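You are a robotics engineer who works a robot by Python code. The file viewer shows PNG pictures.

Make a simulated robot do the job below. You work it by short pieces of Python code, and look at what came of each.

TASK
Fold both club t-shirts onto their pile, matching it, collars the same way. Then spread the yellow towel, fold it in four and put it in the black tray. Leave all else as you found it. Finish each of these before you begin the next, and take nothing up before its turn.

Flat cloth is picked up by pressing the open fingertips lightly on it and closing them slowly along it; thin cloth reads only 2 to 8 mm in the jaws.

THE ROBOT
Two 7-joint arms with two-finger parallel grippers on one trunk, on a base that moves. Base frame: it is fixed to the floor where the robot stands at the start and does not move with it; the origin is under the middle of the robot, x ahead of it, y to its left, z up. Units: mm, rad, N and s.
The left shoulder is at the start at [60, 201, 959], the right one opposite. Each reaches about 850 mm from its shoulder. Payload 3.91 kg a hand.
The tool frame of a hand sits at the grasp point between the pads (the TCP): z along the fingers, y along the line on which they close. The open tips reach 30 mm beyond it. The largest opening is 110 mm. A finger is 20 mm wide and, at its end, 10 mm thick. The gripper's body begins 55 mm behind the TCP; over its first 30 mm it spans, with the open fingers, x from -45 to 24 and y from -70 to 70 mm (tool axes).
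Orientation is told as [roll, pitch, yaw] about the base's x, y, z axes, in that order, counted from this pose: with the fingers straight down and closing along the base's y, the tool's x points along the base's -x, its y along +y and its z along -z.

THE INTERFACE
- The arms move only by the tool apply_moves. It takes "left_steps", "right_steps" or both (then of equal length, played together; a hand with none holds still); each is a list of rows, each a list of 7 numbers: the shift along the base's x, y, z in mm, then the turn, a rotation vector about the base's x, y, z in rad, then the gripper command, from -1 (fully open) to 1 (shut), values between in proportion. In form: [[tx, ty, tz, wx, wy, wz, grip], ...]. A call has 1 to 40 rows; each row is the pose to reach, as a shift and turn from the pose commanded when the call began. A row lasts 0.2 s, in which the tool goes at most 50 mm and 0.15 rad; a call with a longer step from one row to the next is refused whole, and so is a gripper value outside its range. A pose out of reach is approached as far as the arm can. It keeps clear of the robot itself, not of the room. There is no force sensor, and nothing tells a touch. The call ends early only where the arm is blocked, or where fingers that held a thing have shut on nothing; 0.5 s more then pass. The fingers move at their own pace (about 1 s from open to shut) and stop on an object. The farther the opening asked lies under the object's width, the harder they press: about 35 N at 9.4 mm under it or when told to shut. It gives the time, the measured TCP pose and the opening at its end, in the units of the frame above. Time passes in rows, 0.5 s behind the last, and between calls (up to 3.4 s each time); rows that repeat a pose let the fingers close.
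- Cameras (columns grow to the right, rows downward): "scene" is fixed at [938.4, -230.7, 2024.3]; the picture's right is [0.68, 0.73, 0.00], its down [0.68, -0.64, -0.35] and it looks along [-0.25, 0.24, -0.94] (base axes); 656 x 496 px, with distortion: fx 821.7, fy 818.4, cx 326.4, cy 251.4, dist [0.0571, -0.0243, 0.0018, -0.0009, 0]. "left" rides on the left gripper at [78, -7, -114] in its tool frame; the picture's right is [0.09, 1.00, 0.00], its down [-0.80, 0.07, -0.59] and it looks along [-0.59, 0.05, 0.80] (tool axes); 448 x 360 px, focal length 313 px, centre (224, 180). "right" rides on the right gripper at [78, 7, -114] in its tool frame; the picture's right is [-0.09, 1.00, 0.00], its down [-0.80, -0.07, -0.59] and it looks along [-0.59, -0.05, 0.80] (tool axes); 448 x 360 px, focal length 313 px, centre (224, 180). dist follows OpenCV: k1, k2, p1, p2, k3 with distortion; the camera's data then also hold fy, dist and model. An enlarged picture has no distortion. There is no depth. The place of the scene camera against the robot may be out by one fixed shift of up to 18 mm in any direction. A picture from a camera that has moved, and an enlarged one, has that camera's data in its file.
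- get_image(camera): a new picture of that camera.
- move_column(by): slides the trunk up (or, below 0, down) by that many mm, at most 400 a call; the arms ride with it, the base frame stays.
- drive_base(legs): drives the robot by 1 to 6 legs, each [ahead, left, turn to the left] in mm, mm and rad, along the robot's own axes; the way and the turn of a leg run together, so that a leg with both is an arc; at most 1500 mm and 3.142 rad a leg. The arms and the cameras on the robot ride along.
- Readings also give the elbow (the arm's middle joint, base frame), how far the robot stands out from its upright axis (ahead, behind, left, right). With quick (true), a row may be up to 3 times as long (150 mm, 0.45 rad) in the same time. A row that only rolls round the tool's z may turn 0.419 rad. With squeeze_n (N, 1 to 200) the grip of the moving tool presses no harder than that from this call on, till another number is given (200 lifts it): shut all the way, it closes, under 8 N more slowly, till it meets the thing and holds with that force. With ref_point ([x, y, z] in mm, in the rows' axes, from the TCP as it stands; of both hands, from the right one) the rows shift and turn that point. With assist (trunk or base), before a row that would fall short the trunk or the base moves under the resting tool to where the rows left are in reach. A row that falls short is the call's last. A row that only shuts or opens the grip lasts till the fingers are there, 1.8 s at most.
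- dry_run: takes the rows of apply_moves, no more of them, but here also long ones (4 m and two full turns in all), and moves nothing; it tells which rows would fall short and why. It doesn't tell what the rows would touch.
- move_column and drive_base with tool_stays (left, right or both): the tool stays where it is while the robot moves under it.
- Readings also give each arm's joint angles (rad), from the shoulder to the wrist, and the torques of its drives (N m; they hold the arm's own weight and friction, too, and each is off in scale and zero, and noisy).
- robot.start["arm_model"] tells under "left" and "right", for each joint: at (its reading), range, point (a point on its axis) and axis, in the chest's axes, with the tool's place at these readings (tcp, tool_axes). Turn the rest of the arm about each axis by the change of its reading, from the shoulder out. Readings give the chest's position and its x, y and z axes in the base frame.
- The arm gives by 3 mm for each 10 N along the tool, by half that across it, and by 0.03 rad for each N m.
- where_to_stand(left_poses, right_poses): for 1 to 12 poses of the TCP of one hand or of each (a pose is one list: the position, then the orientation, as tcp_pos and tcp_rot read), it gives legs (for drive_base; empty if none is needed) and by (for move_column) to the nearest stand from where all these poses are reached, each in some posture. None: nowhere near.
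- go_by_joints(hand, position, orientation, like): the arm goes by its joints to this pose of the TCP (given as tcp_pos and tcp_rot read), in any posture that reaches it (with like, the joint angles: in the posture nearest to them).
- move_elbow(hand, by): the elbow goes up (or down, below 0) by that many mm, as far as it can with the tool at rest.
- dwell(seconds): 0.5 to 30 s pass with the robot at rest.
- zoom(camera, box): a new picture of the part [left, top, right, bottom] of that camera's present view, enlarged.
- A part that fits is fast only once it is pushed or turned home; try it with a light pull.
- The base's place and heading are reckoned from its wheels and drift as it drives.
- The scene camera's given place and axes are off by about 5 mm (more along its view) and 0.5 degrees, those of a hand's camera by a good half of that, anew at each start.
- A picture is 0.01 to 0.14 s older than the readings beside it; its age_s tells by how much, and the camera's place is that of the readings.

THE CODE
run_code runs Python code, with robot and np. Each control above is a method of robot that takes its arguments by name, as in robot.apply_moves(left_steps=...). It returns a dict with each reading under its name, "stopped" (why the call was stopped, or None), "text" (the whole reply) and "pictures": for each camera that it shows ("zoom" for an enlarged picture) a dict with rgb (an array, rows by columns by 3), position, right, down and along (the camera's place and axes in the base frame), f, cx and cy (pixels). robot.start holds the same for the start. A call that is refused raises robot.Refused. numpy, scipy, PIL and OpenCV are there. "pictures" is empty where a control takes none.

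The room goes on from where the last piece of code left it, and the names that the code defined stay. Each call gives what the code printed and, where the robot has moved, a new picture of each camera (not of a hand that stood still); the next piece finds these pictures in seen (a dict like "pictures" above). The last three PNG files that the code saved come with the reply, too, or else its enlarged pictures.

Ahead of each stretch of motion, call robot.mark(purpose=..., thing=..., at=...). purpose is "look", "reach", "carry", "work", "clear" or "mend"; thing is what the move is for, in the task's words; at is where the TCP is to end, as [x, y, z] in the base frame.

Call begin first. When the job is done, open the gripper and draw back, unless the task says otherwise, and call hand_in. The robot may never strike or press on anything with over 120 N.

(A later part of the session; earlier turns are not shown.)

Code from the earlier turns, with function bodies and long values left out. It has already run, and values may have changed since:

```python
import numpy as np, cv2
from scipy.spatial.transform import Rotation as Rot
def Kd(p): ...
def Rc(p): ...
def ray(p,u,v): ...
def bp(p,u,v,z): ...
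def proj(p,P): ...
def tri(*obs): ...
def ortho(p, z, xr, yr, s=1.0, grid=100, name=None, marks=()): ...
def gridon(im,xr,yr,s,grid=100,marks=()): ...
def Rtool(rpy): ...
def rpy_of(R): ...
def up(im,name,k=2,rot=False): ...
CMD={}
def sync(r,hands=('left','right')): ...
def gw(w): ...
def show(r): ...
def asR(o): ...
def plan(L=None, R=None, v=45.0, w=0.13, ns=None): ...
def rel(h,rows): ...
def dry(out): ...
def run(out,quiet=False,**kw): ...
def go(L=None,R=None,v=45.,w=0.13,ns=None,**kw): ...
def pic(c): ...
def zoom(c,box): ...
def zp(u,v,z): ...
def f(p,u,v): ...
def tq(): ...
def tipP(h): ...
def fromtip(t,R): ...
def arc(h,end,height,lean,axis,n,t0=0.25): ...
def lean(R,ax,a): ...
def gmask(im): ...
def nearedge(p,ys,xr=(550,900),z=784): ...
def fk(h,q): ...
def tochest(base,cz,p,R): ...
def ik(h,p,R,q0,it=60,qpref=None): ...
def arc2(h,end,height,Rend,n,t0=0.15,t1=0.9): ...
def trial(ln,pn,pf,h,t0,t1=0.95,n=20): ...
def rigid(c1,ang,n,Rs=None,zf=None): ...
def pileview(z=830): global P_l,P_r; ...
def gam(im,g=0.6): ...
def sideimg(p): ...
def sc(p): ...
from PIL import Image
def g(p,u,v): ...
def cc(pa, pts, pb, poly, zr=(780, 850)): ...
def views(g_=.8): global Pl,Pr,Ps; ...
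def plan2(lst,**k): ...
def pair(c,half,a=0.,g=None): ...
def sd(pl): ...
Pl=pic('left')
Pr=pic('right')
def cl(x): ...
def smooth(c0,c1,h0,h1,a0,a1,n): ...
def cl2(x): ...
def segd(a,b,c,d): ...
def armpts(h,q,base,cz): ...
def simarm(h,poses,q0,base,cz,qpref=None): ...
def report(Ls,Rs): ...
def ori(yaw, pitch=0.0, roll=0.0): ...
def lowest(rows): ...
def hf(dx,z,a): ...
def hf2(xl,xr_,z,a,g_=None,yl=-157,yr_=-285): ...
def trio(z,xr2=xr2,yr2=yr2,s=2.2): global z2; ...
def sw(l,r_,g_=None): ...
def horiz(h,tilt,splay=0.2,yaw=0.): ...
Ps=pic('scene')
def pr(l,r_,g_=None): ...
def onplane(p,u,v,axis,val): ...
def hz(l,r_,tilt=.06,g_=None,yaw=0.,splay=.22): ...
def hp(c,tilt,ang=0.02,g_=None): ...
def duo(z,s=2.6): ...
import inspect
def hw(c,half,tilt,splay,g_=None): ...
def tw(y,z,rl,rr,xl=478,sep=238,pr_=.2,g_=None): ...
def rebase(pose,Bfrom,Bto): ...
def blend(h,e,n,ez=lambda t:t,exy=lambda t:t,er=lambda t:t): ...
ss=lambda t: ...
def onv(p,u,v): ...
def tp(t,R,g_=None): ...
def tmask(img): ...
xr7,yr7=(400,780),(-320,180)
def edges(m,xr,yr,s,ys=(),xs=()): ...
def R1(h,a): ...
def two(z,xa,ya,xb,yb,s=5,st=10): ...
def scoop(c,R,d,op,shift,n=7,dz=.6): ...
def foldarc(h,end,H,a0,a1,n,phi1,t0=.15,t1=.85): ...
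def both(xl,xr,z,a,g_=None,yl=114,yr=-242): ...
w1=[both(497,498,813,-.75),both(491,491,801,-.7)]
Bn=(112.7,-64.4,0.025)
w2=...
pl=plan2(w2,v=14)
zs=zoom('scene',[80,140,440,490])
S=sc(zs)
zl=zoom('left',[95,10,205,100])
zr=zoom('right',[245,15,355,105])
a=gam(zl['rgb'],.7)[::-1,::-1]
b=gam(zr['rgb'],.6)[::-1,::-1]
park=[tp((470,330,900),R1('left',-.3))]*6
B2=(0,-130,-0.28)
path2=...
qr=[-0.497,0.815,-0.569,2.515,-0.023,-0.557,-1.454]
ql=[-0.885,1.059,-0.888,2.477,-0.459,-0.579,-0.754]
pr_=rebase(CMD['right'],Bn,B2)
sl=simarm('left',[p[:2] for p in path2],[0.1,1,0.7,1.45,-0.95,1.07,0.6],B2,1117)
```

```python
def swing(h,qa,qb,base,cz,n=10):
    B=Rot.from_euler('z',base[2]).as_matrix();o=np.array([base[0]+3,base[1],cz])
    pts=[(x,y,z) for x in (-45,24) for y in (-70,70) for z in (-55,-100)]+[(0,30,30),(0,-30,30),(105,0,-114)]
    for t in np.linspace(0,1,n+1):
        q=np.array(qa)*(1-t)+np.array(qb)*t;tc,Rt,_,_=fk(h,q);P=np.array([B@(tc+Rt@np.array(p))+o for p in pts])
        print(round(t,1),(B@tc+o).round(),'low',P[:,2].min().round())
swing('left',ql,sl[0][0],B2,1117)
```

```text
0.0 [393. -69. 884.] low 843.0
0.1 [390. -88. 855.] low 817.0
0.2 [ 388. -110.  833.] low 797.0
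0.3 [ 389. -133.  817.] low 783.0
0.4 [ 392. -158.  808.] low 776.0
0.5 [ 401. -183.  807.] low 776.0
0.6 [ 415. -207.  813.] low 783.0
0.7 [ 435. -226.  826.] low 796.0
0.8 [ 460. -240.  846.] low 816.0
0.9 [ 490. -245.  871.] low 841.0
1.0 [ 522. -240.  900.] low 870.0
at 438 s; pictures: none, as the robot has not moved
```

```python
robot.mark(purpose="reach",thing="yellow towel, right end",at=[522,-240,812])
pl=plan(L=[tp((500,114,925),R1('left',-.66),gw(64))],v=40)
if sd(pl): r=run(pl)
B0=(112.7,-64.4,0.025)
d=np.array(B2[:2])-np.array(B0[:2]);hm=(B0[2]+B2[2])/2
leg=[float(d@[np.cos(hm),np.sin(hm)]),float(d@[-np.sin(hm),np.cos(hm)]),B2[2]-B0[2]];print(leg)
r=robot.drive_base(legs=[leg]);sync(r);show(r)
Bn=tuple(r['robot x, y, heading']);ql=r['left_joint angles']
tg=tp((522,-238,905),ori(.09,0,0))
sl=simarm('left',[tg[:2]],[0.1,1,0.7,1.45,-0.95,1.07,0.6],Bn,1117);print(sl[0][0].round(2))
swing('left',ql,sl[0][0],Bn,1117)
```

```text
2 rows OK
t 439.0 stopped: None
left [481.5, 113.5, 948.1] [0.658, -0.005, -1.55] w 63.7 q [-1.093, 0.922, -1.08, 2.555, -0.436, -0.592, -0.784] elb [295.0, -11.0, 1391.0]
right [468.3, -243.0, 882.4] [-0.484, -0.002, 1.593] w 39.8 q [-0.496, 0.817, -0.569, 2.517, -0.024, -0.56, -1.454] elb [394.0, -226.0, 1375.0]
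base [112.7, -64.4, 0.025] chest [114.4, -63.3, 1117.2]
[-103.44384338808177, -79.3978668800492, -0.30500000000000005]
t 440.7 stopped: None
left [407.7, -72.4, 948.1] [0.661, -0.002, -1.859] w 63.7 q [-1.1, 0.929, -1.08, 2.555, -0.428, -0.592, -0.784] elb [191.0, -136.0, 1390.0]
right [287.0, -407.3, 882.2] [-0.48, 0.0, 1.285] w 39.8 q [-0.501, 0.817, -0.571, 2.515, -0.021, -0.553, -1.454] elb [221.0, -367.0, 1375.0]
base [1.8, -128.6, -0.282] chest [4.4, -128.3, 1117.2]
[-0.01  1.05  0.52  1.4  -0.9   1.11  1.19]
0.0 [407. -73. 949.] low 907.0
0.1 [409. -90. 916.] low 875.0
0.2 [ 409. -110.  888.] low 849.0
0.3 [ 409. -131.  867.] low 830.0
0.4 [ 411. -155.  853.] low 818.0
0.5 [ 416. -180.  847.] low 814.0
0.6 [ 425. -204.  849.] low 817.0
0.7 [ 441. -224.  860.] low 829.0
0.8 [ 463. -239.  879.] low 849.0
0.9 [ 491. -244.  905.] low 874.0
1.0 [ 522. -238.  935.] low 905.0
at 441 s; pictures: scene, right, left
```

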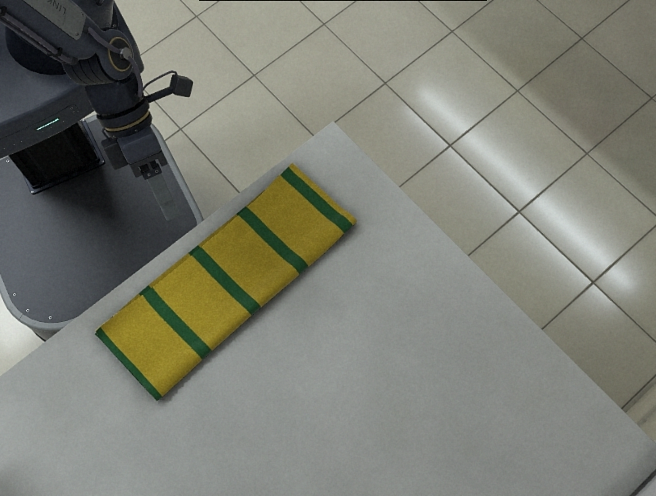

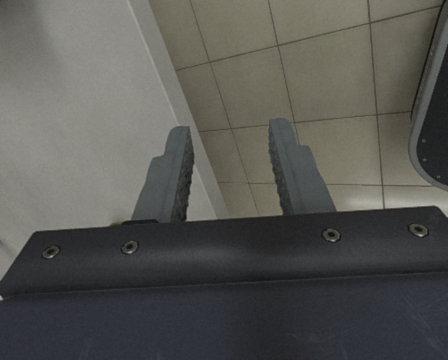

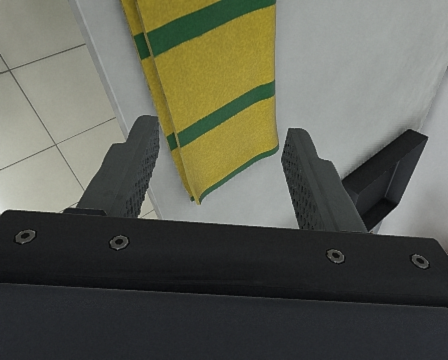

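```python
r=robot.go_by_joints(hand='left',position=tg[0].tolist(),orientation=list(rpy_of(tg[1])),like=sl[0][0].tolist());sync(r);show(r)
views()
xa,ya=(420,640),(-320,-100)
Image.fromarray(gridon(gam(ortho(Pl,788,xa,ya,4),.75),xa,ya,4,10)).save('o.png')
```

```text
t 444.1 stopped: None
left [522.1, -238.0, 935.2] [-0.002, 0.0, 0.019] w 63.7 q [-0.044, 1.025, 0.473, 1.412, -0.853, 1.084, 1.169] elb [407.0, 15.0, 1287.0]
right [287.2, -407.0, 882.3] [-0.48, 0.0, 1.285] w 39.8 q [-0.501, 0.815, -0.571, 2.517, -0.019, -0.557, -1.454] elb [221.0, -367.0, 1376.0]
base [1.7, -128.6, -0.282] chest [5.4, -128.2, 1117.1]
at 444 s; pictures: scene, left, l.png, r.png, o.png
```

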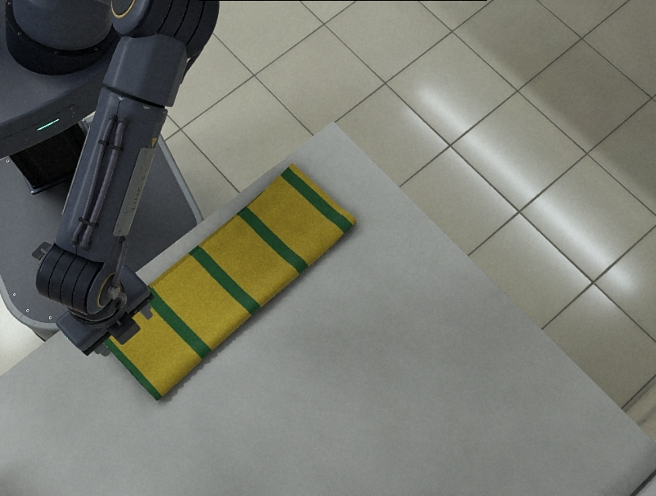

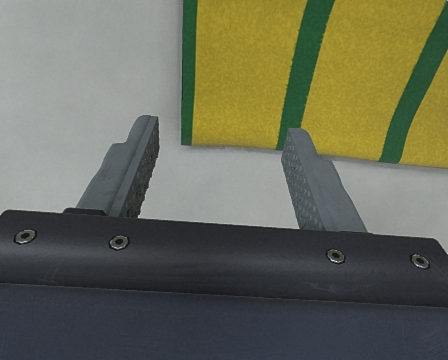

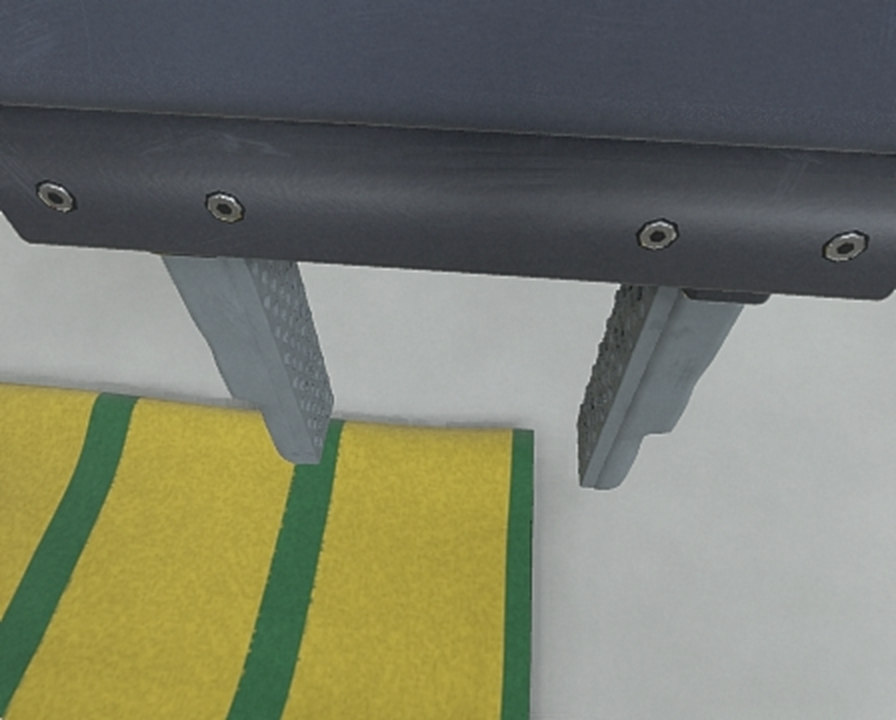

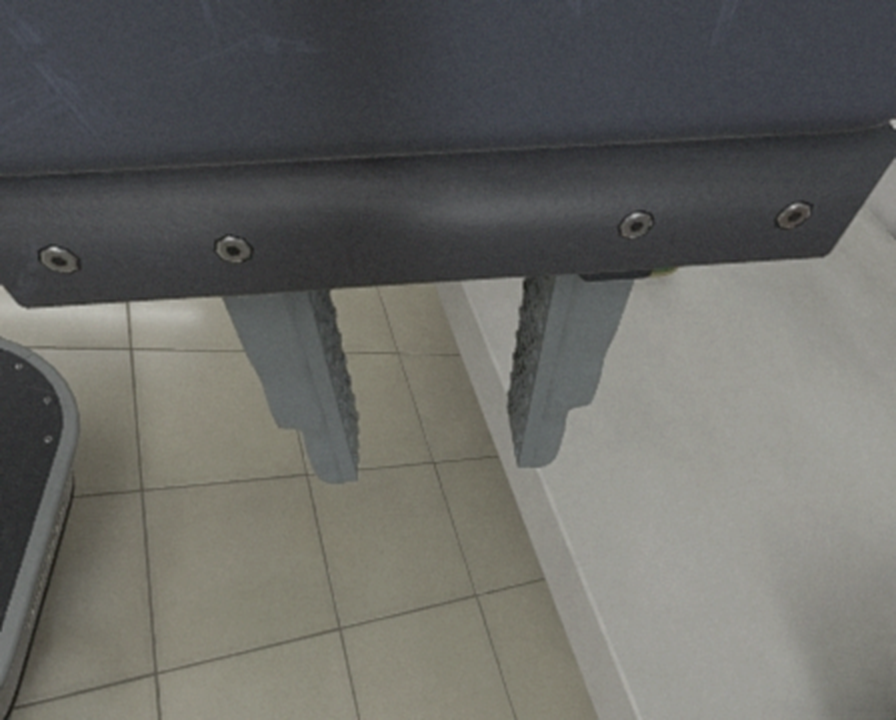

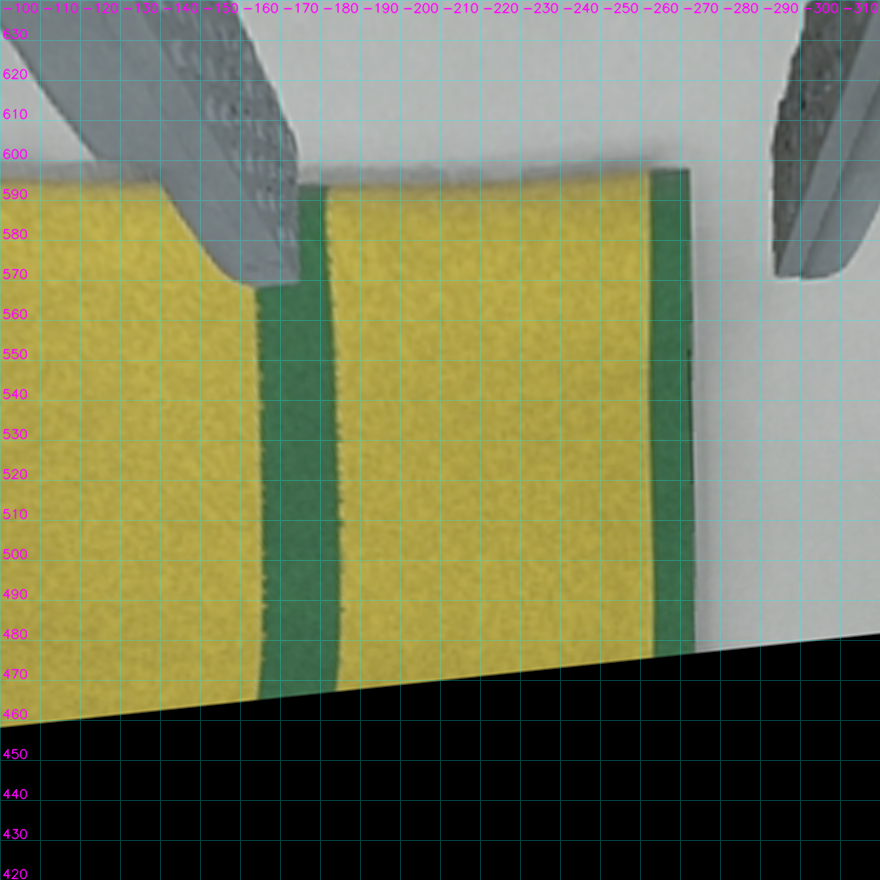

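```python
def R2(r_): return ori(.085,0,r_)
c=np.array([520,-246.5,784.3]);op=64
rows=[tp(c+[0,0,20],R2(.08),gw(op)),tp(c+[0,0,5],R2(.08),gw(op)),tp(c,R2(.08),gw(op))]
n=8
for j in range(1,n+2):
    k=max(.05,(j-1)/n)
    rows.append(tp(c+np.array([0,1,0])*min(24,29*k)+[0,0,-.8*k]+[0.15*j,0,0],R2(.08+.08*k),gw(op*max(0,1-j/n))))
pl=plan(L=rows,v=36)
if sd(pl): run(pl)
views()
```

```text
14 rows OK
t 447.4 stopped: None
left [520.8, -228.8, 814.6] [0.162, -0.014, 0.012] w 8.3 q [-0.106, 1.283, 0.305, 1.311, -0.974, 1.018, 1.25] elb [426.0, -40.0, 1219.0]
right [287.2, -407.1, 882.2] [-0.48, 0.0, 1.285] w 39.8 q [-0.503, 0.815, -0.571, 2.517, -0.019, -0.555, -1.454] elb [221.0, -367.0, 1375.0]
base [1.7, -128.6, -0.282] chest [5.2, -128.4, 1117.0]
at 447 s; pictures: scene, left, l.png, r.png
```

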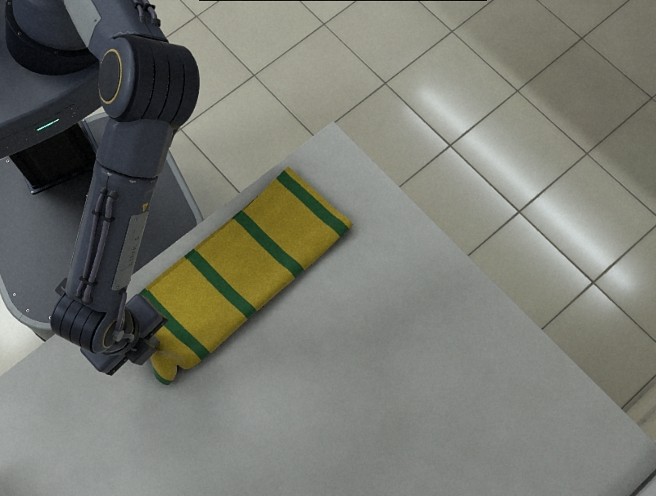

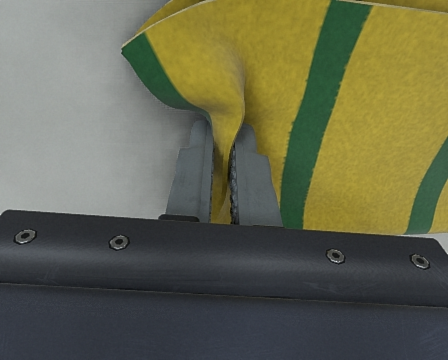

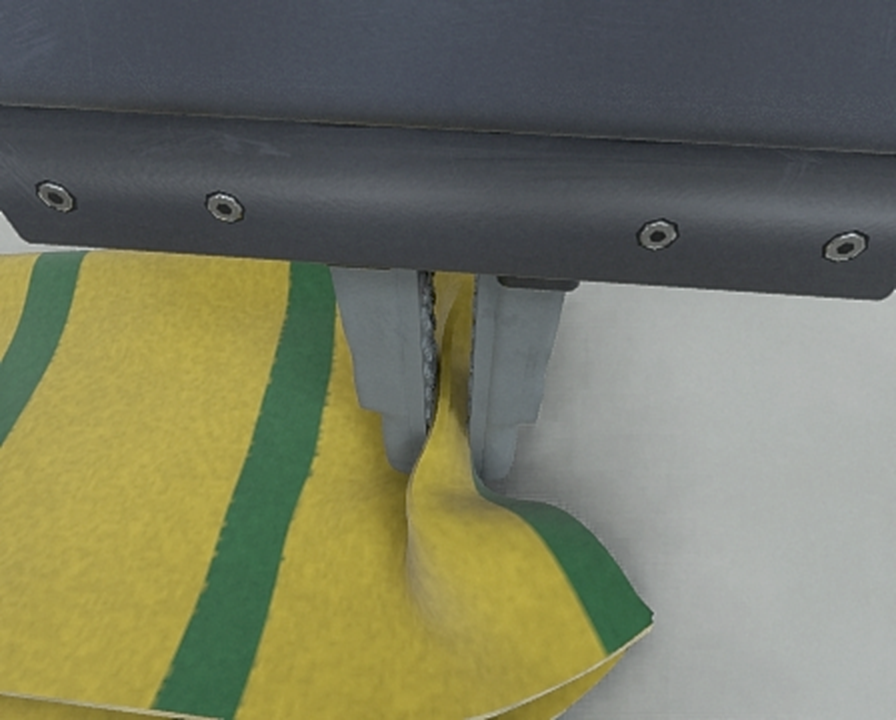

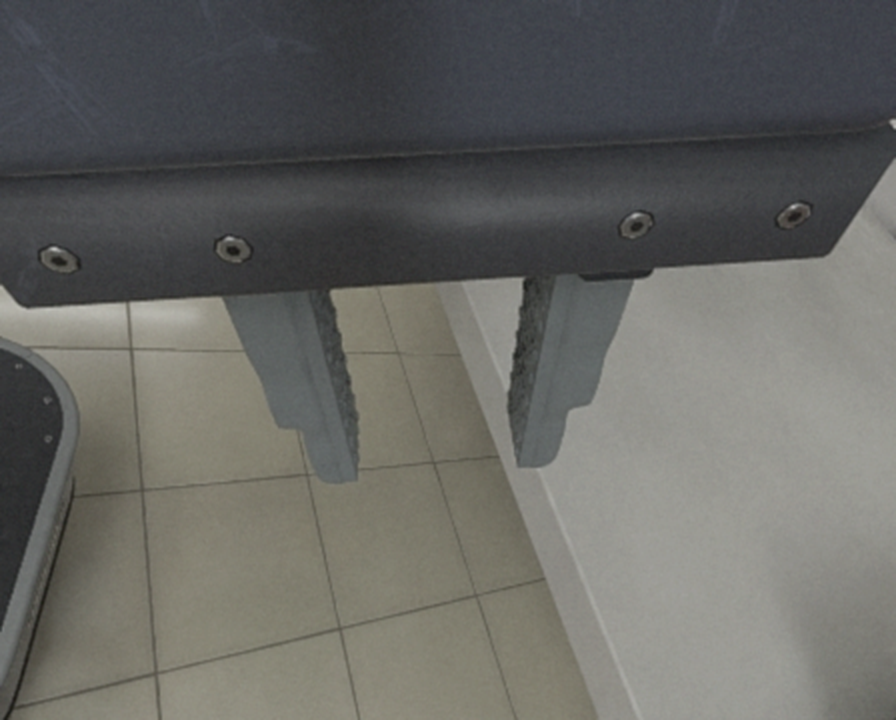

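```python
S=sc(Ps);o=ortho(S,789,xr7,yr7,2.6);edges(tmask(o),xr7,yr7,2.6,(110,60,-70,-150),(470,560))
robot.mark(purpose="work",thing="fold the yellow towel in four",at=[520,100,830])
pl=plan(L=[tp((520.5,-222,797),R2(.16)),tp((520.5,-217,815),R2(.16)),tp((520.5,-209,835),R2(.16))],v=20)
if sd(pl): run(pl)
views()
zs=zoom('scene',[70,280,240,420]);b=gam(zs['rgb'],.7);Image.fromarray(b).resize((b.shape[1]*2,b.shape[0]*2),Image.BICUBIC).save('b.png')
```

```text
y 110 x 445.0 591.9
y 60 x 448.5 596.5
y -70 x 447.7 595.4
y -150 x 446.9 596.9
x 470 y -184.2 129.2
x 560 y -248.1 133.1
4 rows OK
t 448.5 stopped: None
left [520.3, -213.5, 864.5] [0.162, -0.014, 0.014] w 7.8 q [-0.084, 1.155, 0.351, 1.395, -0.953, 1.077, 1.236] elb [419.0, -15.0, 1254.0]
right [287.3, -406.9, 882.3] [-0.48, 0.0, 1.285] w 39.8 q [-0.501, 0.817, -0.571, 2.517, -0.021, -0.557, -1.454] elb [221.0, -367.0, 1376.0]
base [1.7, -128.6, -0.282] chest [5.4, -128.2, 1117.2]
at 449 s; pictures: scene, left, l.png, r.png, b.png
```

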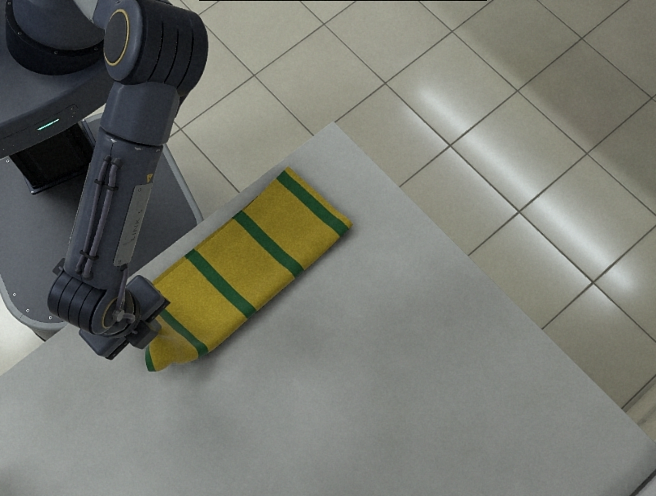

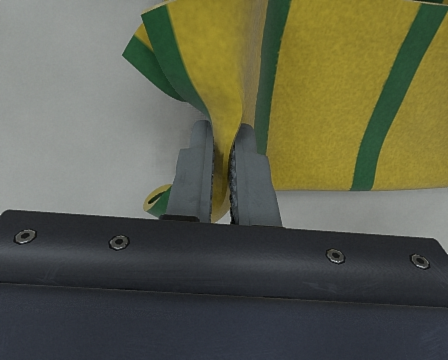

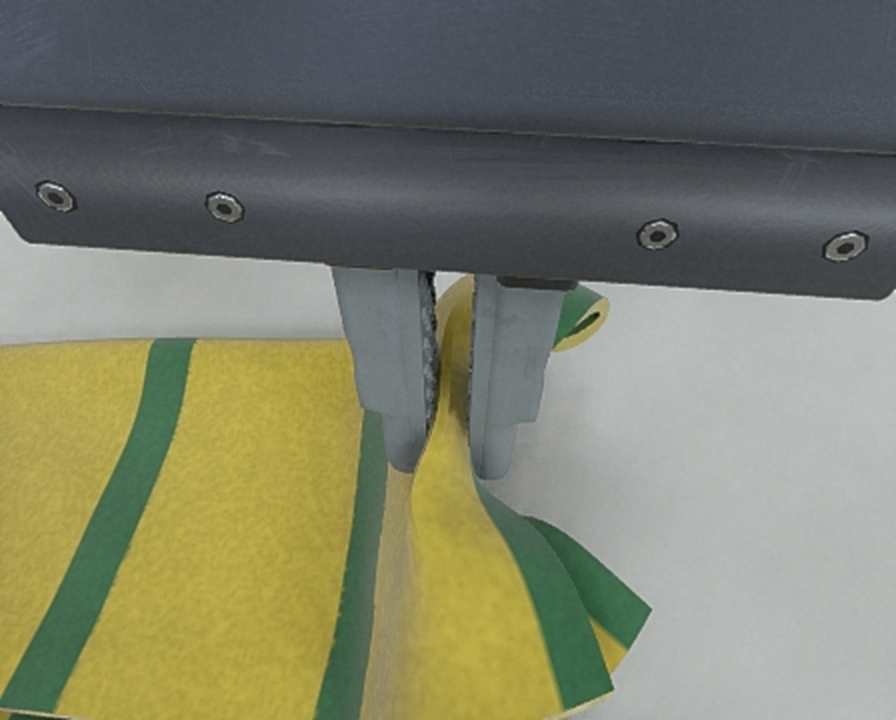

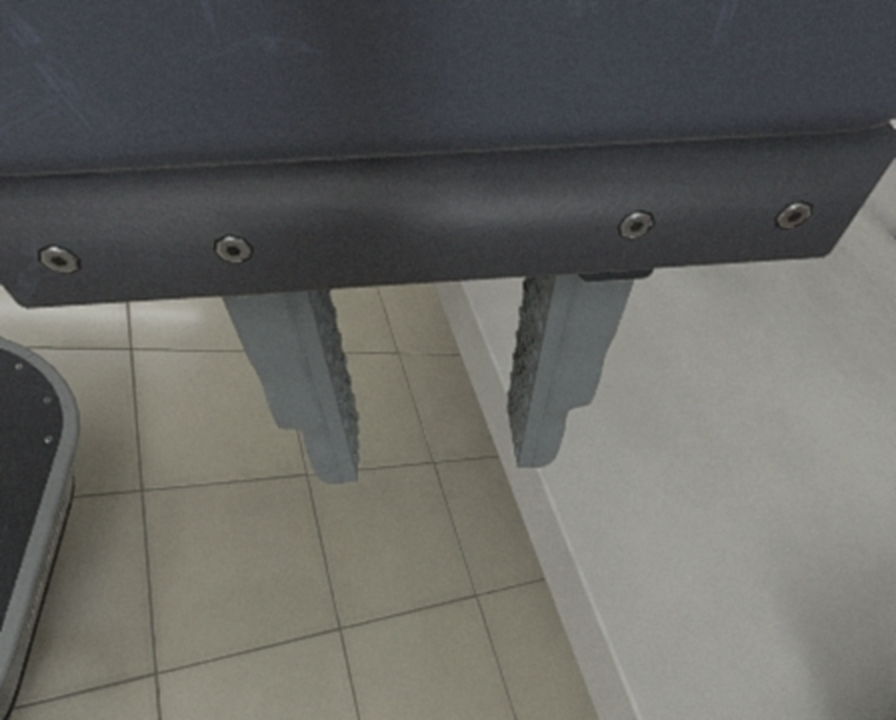

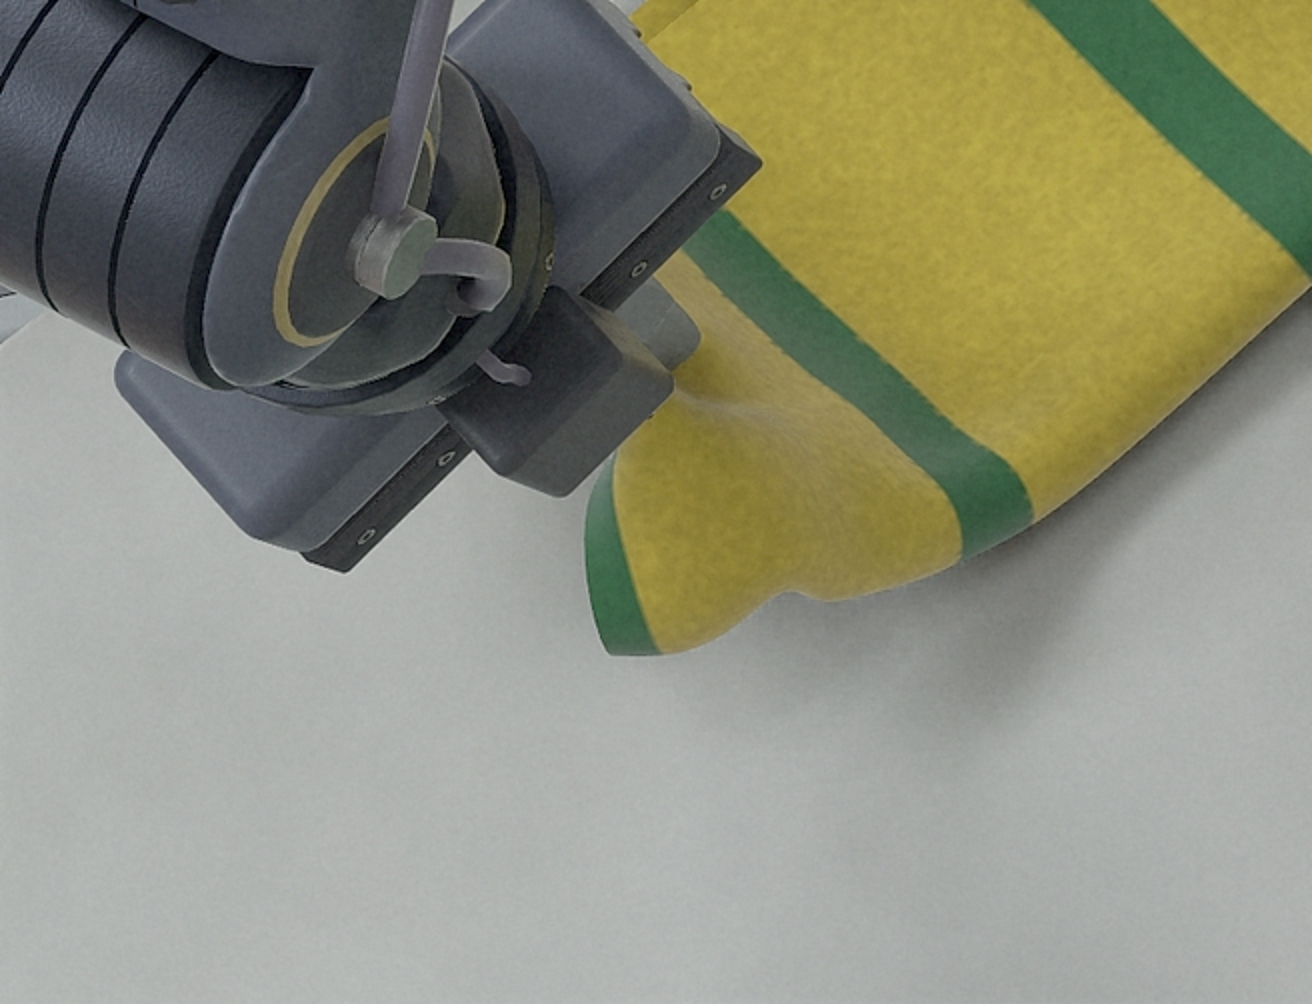

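```python
zl=zoom('left',[100,0,300,170]);a=gam(zl['rgb'],.7)[::-1,::-1];Image.fromarray(a).resize((a.shape[1]*3,a.shape[0]*3),Image.BICUBIC).save('a.png')
for z in (784,800,815,830): print(z,bp(*f(Pl,651,609),z).round(),bp(*f(Pl,628,646),z).round(),bp(*f(Pl,530,517),z).round())
```

```text
784 [ 498. -262.  784.] [ 487. -255.  784.] [ 524. -227.  784.]
800 [ 493. -260.  800.] [ 483. -254.  800.] [ 517. -229.  800.]
815 [ 488. -259.  815.] [ 480. -253.  815.] [ 510. -230.  815.]
830 [ 484. -257.  830.] [ 476. -252.  830.] [ 504. -231.  830.]
at 449 s; pictures: a.png
```

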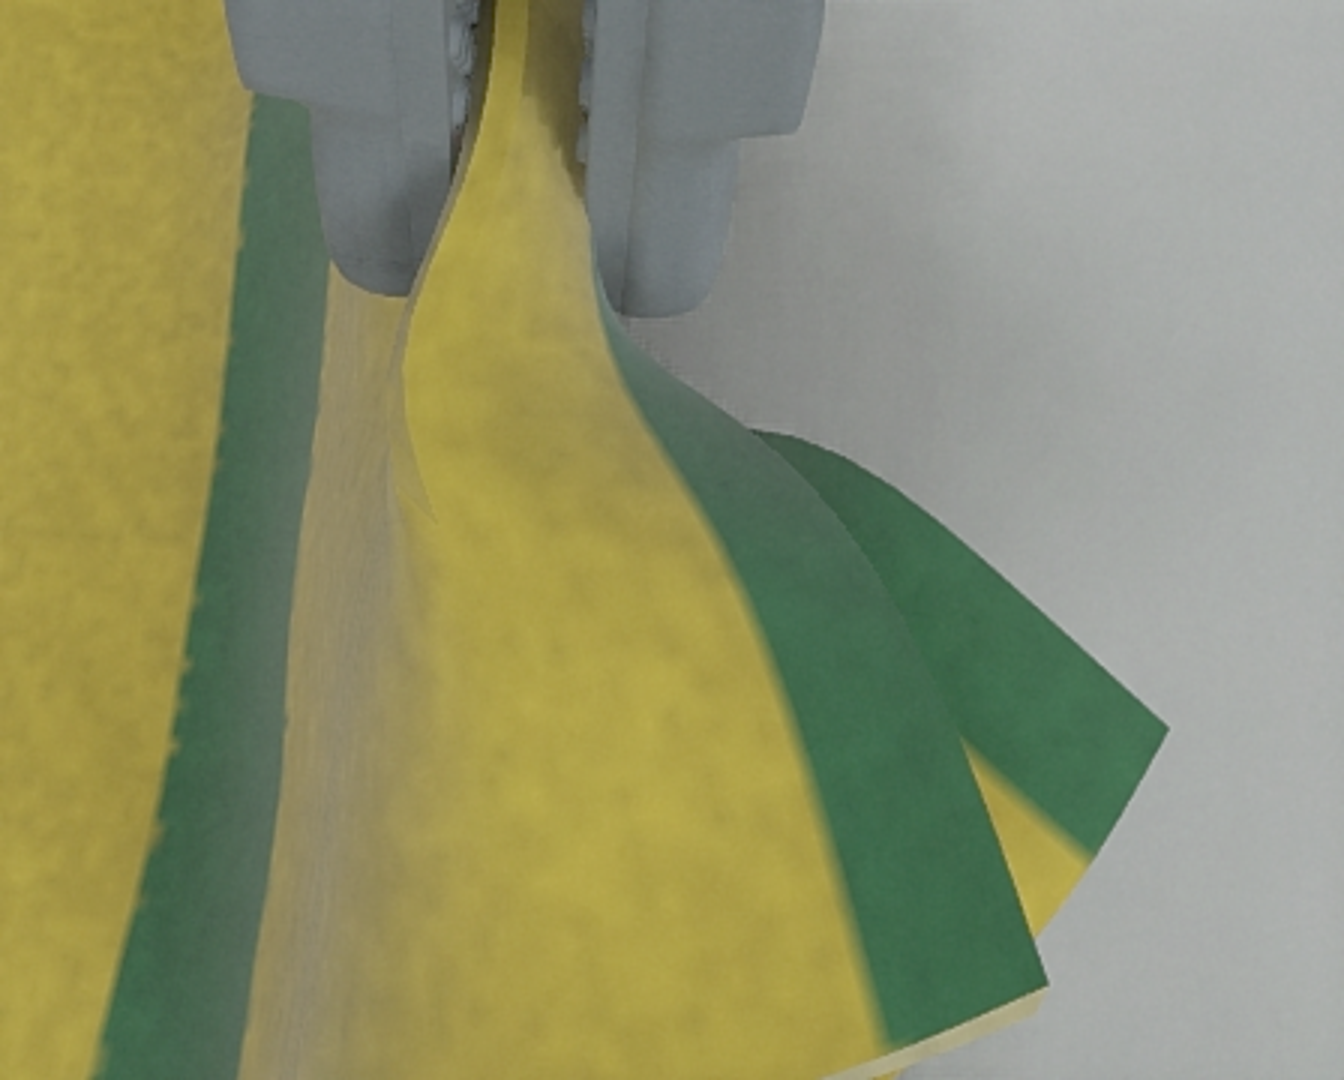

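```python
rows=[];n=17
for j in range(1,n+1):
    t=j/n;ph=.42+(2.66-.42)*t
    y=-73-149*np.cos(ph);z=782+130*np.sin(ph)-8*np.sin(np.pi*t)*0
    rows.append(tp((520.5-1.0*t,y,z),R2(.16-(.16+.75)*ss(min(1,t/.9)))))
pl=plan(L=rows)
if sd(pl): run(pl)
views();print(tipP('left'))
zs=zoom('scene',[160,110,420,340]);S=sc(zs)
xr8,yr8=(400,640),(-130,190)
Image.fromarray(gridon(gam(ortho(S,795,xr8,yr8,3.6),.75),xr8,yr8,3.6,20)).save('o.png')
```

```text
17 rows OK
t 453.1 stopped: None
left [520.7, 79.0, 864.2] [-0.744, 0.059, -0.007] w 7.5 q [1.267, 1.047, 0.902, 1.587, -0.452, 0.925, -0.073] elb [290.0, 333.0, 1181.0]
right [287.6, -406.0, 882.4] [-0.48, 0.002, 1.285] w 39.8 q [-0.499, 0.817, -0.571, 2.515, -0.021, -0.555, -1.454] elb [221.0, -367.0, 1375.0]
base [1.7, -128.6, -0.282] chest [5.3, -126.8, 1117.4]
[519.5         59.05249324 842.21486444]
at 453 s; pictures: scene, left, l.png, r.png, o.png
```

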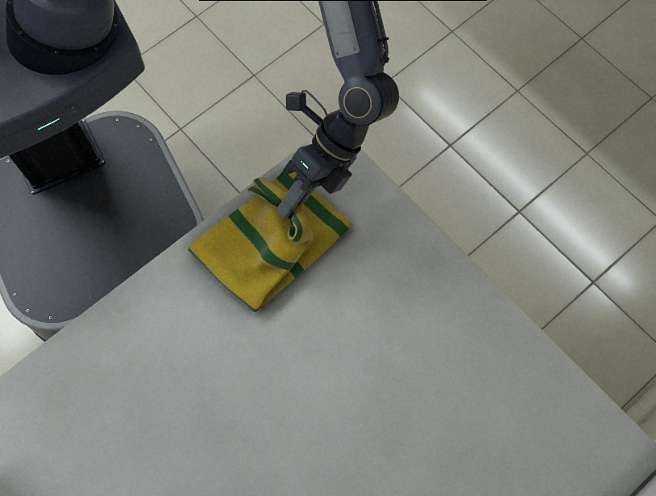

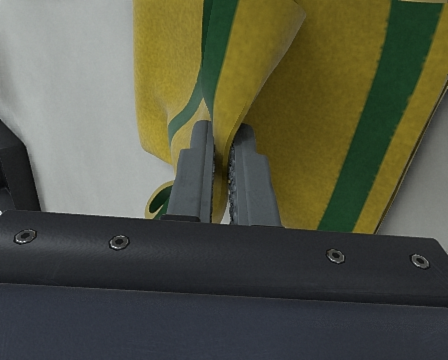

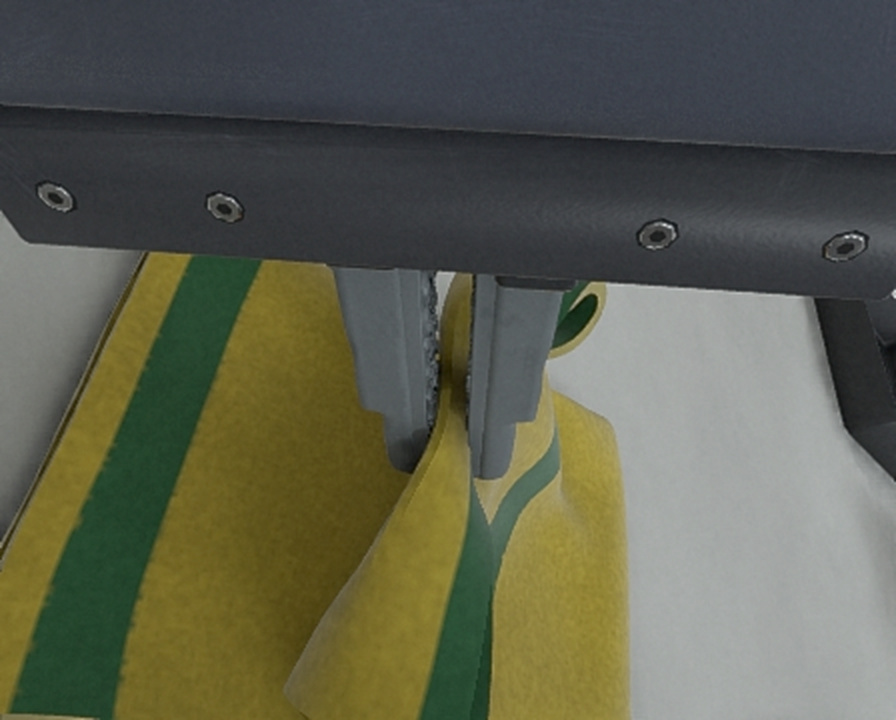

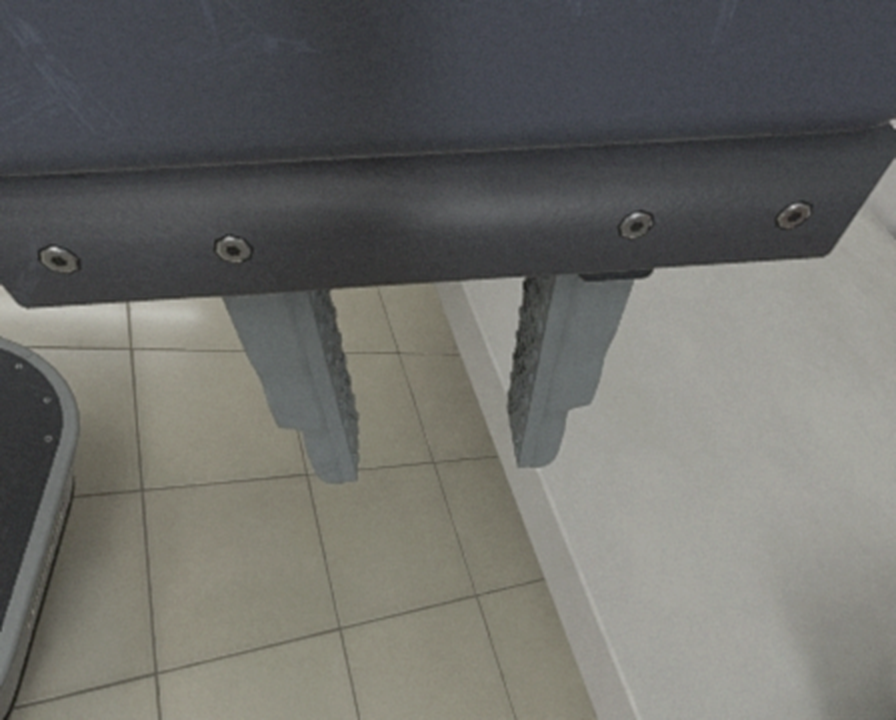

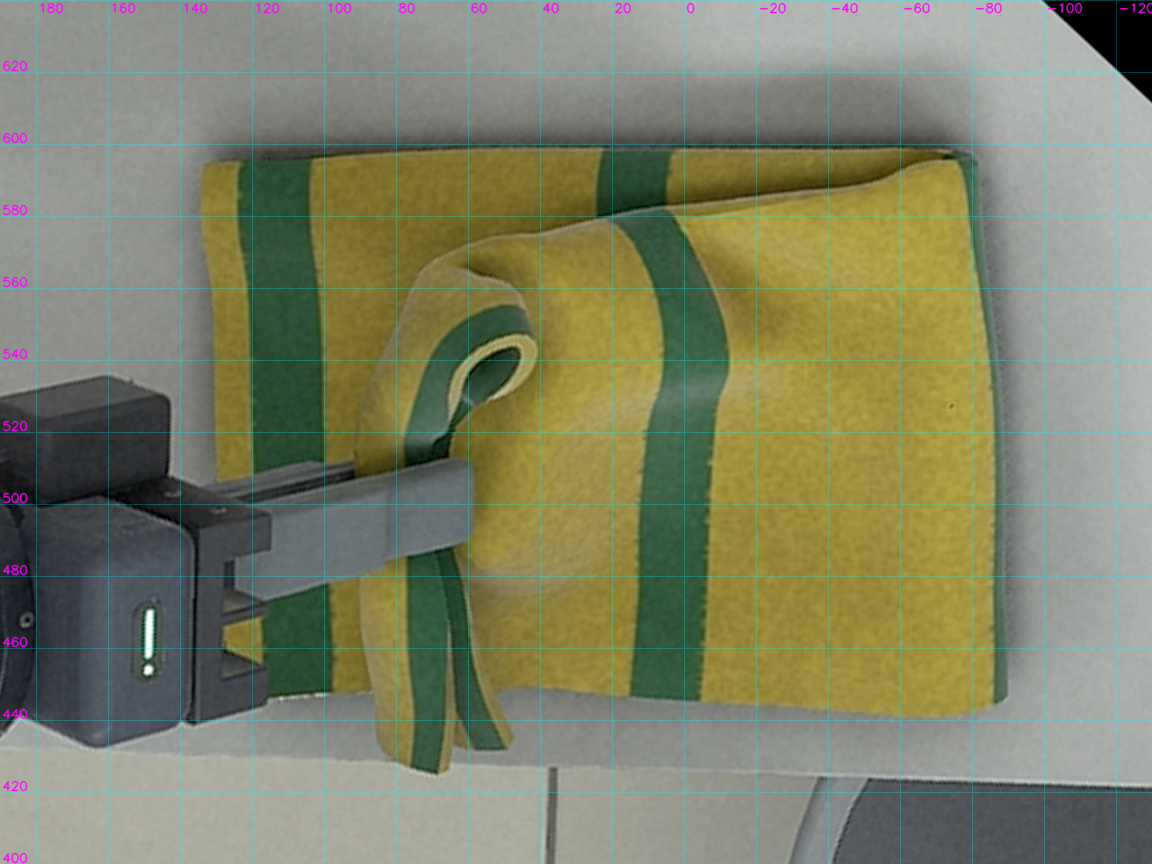

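```python
pl=plan(L=[tp((519.5,72,830),R2(-.82)),tp((519.5,81,818),R2(-.88)),tp((519.5,84,812),R2(-.9))],v=10)
if sd(pl): run(pl,True)
robot.mark(purpose="clear",thing="yellow towel, folded in four",at=[520,150,890])
pl=plan(L=[tp((519.5,85,816),R2(-.9),gw(22)),tp((519.5,88,822),R2(-.9),gw(36)),tp((519.5,100,826),R2(-.88),gw(40)),tp((519.5,120,828),R2(-.8),gw(40)),tp((519.5,138,840),R2(-.7),gw(40)),tp((519.5,135,880),R2(-.5),gw(40))],v=14)
if sd(pl): run(pl)
views()
zs=zoom('scene',[160,110,420,340]);S=sc(zs)
Image.fromarray(gridon(gam(ortho(S,797,xr8,yr8,3.6),.75),xr8,yr8,3.6,20)).save('o.png')
```

```text
5 rows OK
11 rows OK
t 457.2 stopped: None
left [520.6, 149.6, 905.9] [-0.501, 0.042, 0.005] w 39.8 q [1.286, 0.836, 0.883, 1.59, -0.524, 1.002, -0.023] elb [269.0, 322.0, 1248.0]
right [287.5, -406.0, 882.4] [-0.48, 0.002, 1.285] w 39.8 q [-0.501, 0.817, -0.571, 2.515, -0.021, -0.555, -1.454] elb [221.0, -367.0, 1375.0]
base [1.7, -128.6, -0.282] chest [5.2, -126.8, 1117.1]
at 457 s; pictures: scene, left, l.png, r.png, o.png
```

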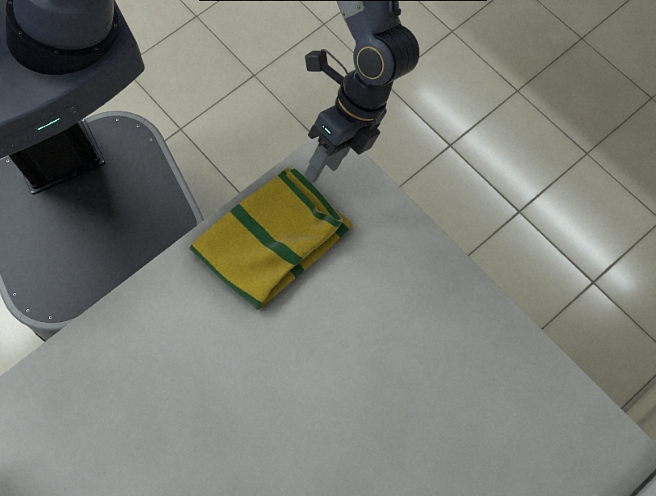

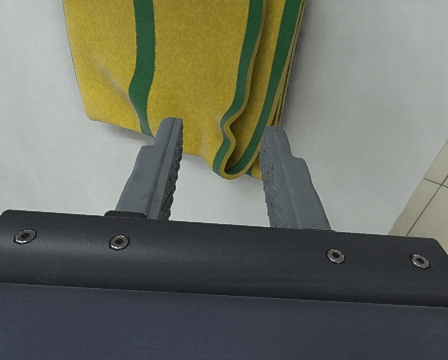

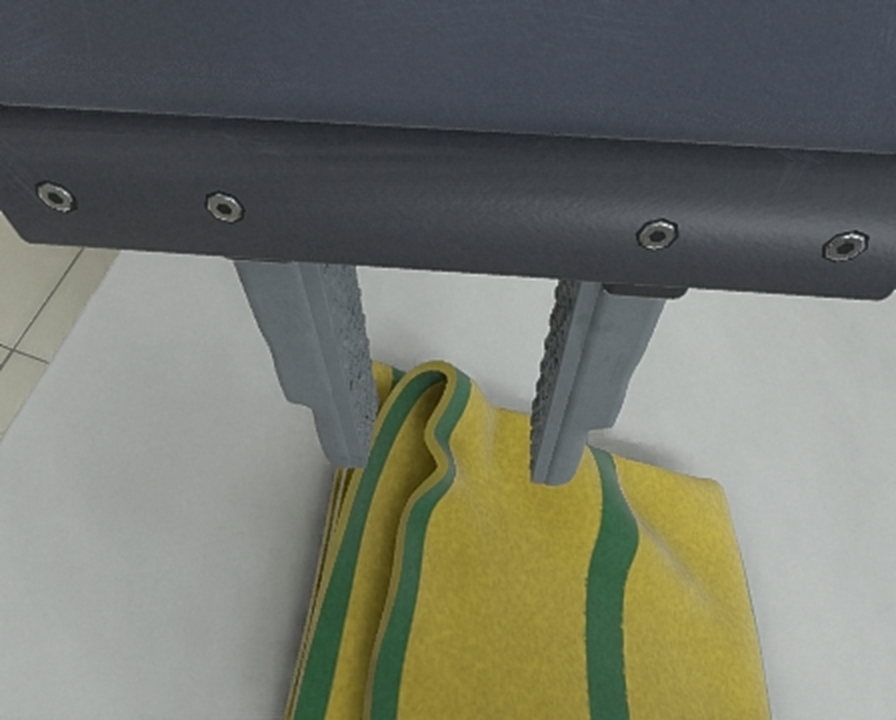

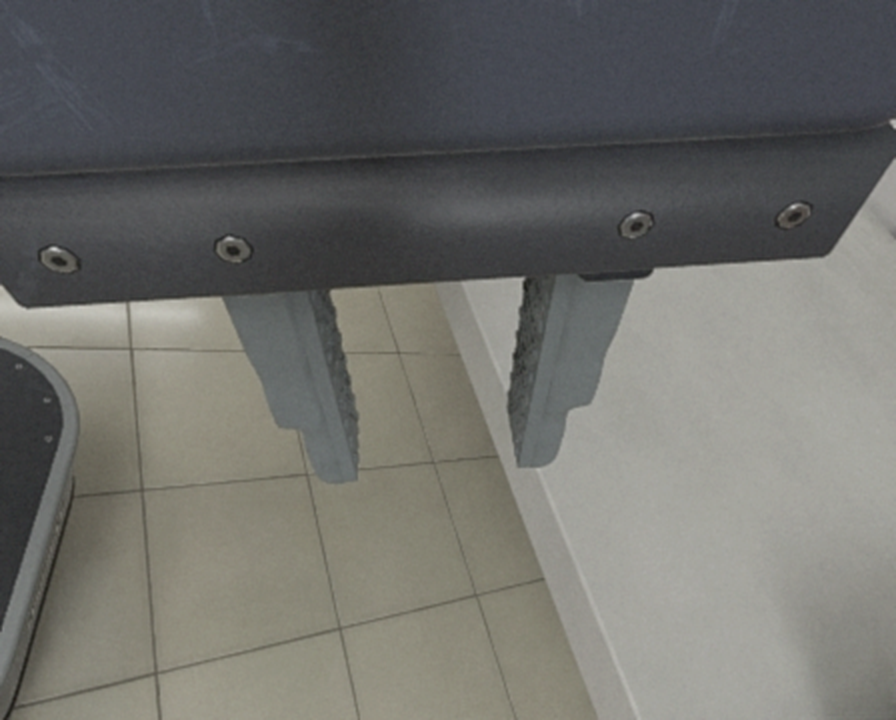

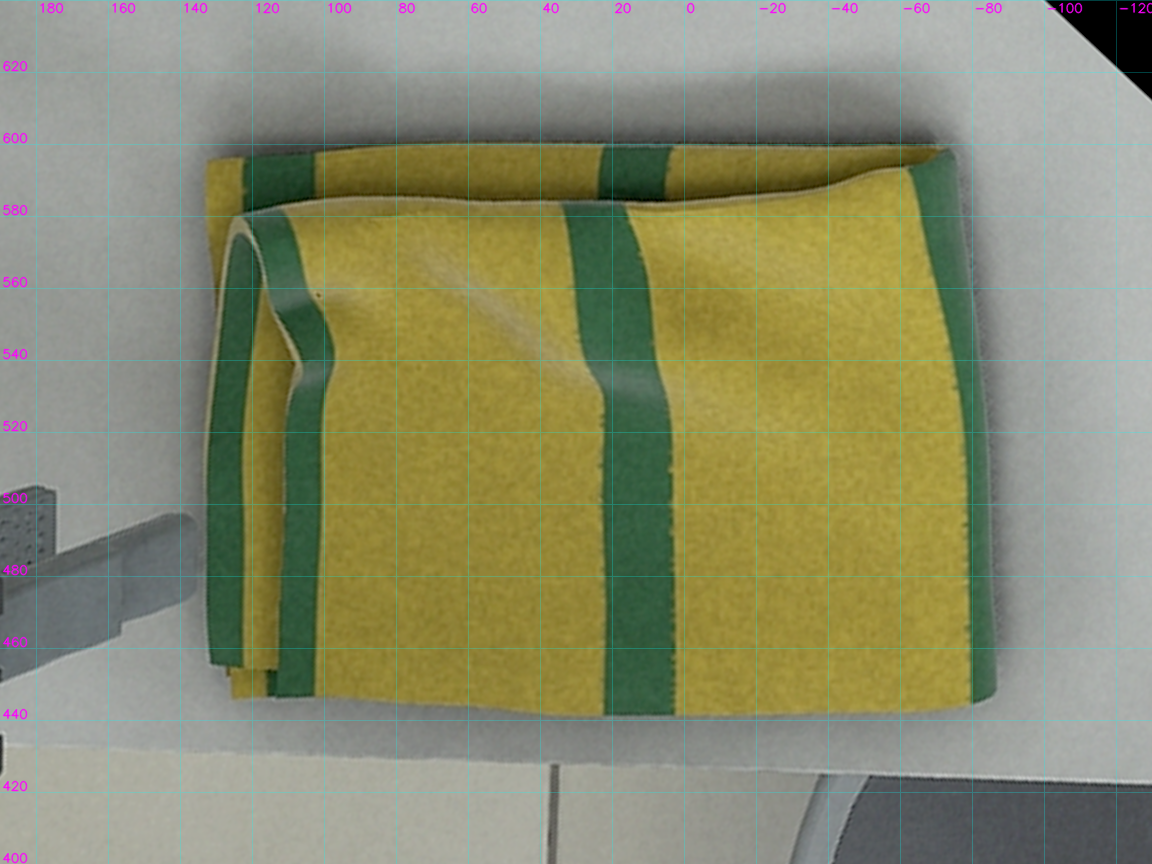

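```python
def sp(x,y,z=797):
    uv=proj(S,np.array([x,y,z])); return uv
print(sp(584,33))
def tri2(Lpx,xy):
    # ray of left camera against ray of scene camera (scene shifted to hand frame)
    o1=np.array(Pl['position']);d1=bp(*f(Pl,*Lpx),700)-o1
    o2=np.array(S['position'])+[-3,6,0];d2=np.array([xy[0]-3,xy[1]+6,797])-o2
    A=np.array([d1,-d2]).T;t=np.linalg.lstsq(A,o2-o1,rcond=None)[0];p=o1+t[0]*d1;q=o2+t[1]*d2
    return p.round(),round(np.linalg.norm(p-q),1)
print(tri2((440,365),(579,123)),tri2((437,468),(538,107)),tri2((600,510),(555,29)),tri2((587,600),(520,22)))
print('left table edge',bp(*f(Pl,60,350),780).round(),bp(*f(Pl,110,265),780).round())
S0=sc(Ps)
```

```text
[[355.05435393 325.3936045 ]]
(array([582., 117., 825.]), np.float64(4.4)) (array([543., 109., 817.]), np.float64(2.4)) (array([551.,  28., 812.]), np.float64(6.2)) (array([517.,  26., 800.]), np.float64(1.7))
left table edge [559. 244. 780.] [600. 243. 780.]
at 457 s; pictures: none, as the robot has not moved
```

```python
print([np.round(proj(S0,np.array(p,float))).tolist() for p in [(-430,240,0),(-430,240,300),(-200,260,300),(-430,0,300)]])
robot.mark(purpose="work",thing="press the folded yellow towel flat and slide it to the table's edge",at=[484,62,826])
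Rv=ori(.07,0,0)
rows=[tp((540,70,862),ori(.07,0,-.1),gw(72)),tp((550,58,835),Rv,gw(72)),tp((554,60,818),Rv,gw(72)),tp((557,62,805),Rv,gw(72)),tp((558,62,798),Rv,gw(72)),tp((558,62,794.5),Rv,gw(72))]
pl=plan(L=rows,v=30)
if sd(pl): run(pl)
views()
```

```text
[[[123.0, 64.0]], [[95.0, -3.0]], [[160.0, 50.0]], [[16.0, 52.0]]]
10 rows OK
t 459.5 stopped: None
left [557.9, 61.6, 825.5] [0.004, 0.0, 0.002] w 72.0 q [0.668, 0.939, 0.457, 1.623, -1.075, 0.806, 0.719] elb [386.0, 208.0, 1248.0]
right [287.3, -406.4, 882.4] [-0.48, 0.0, 1.285] w 39.8 q [-0.497, 0.82, -0.569, 2.515, -0.021, -0.56, -1.452] elb [222.0, -367.0, 1375.0]
base [1.7, -128.6, -0.282] chest [5.2, -127.3, 1118.2]
at 460 s; pictures: scene, left, l.png, r.png
```

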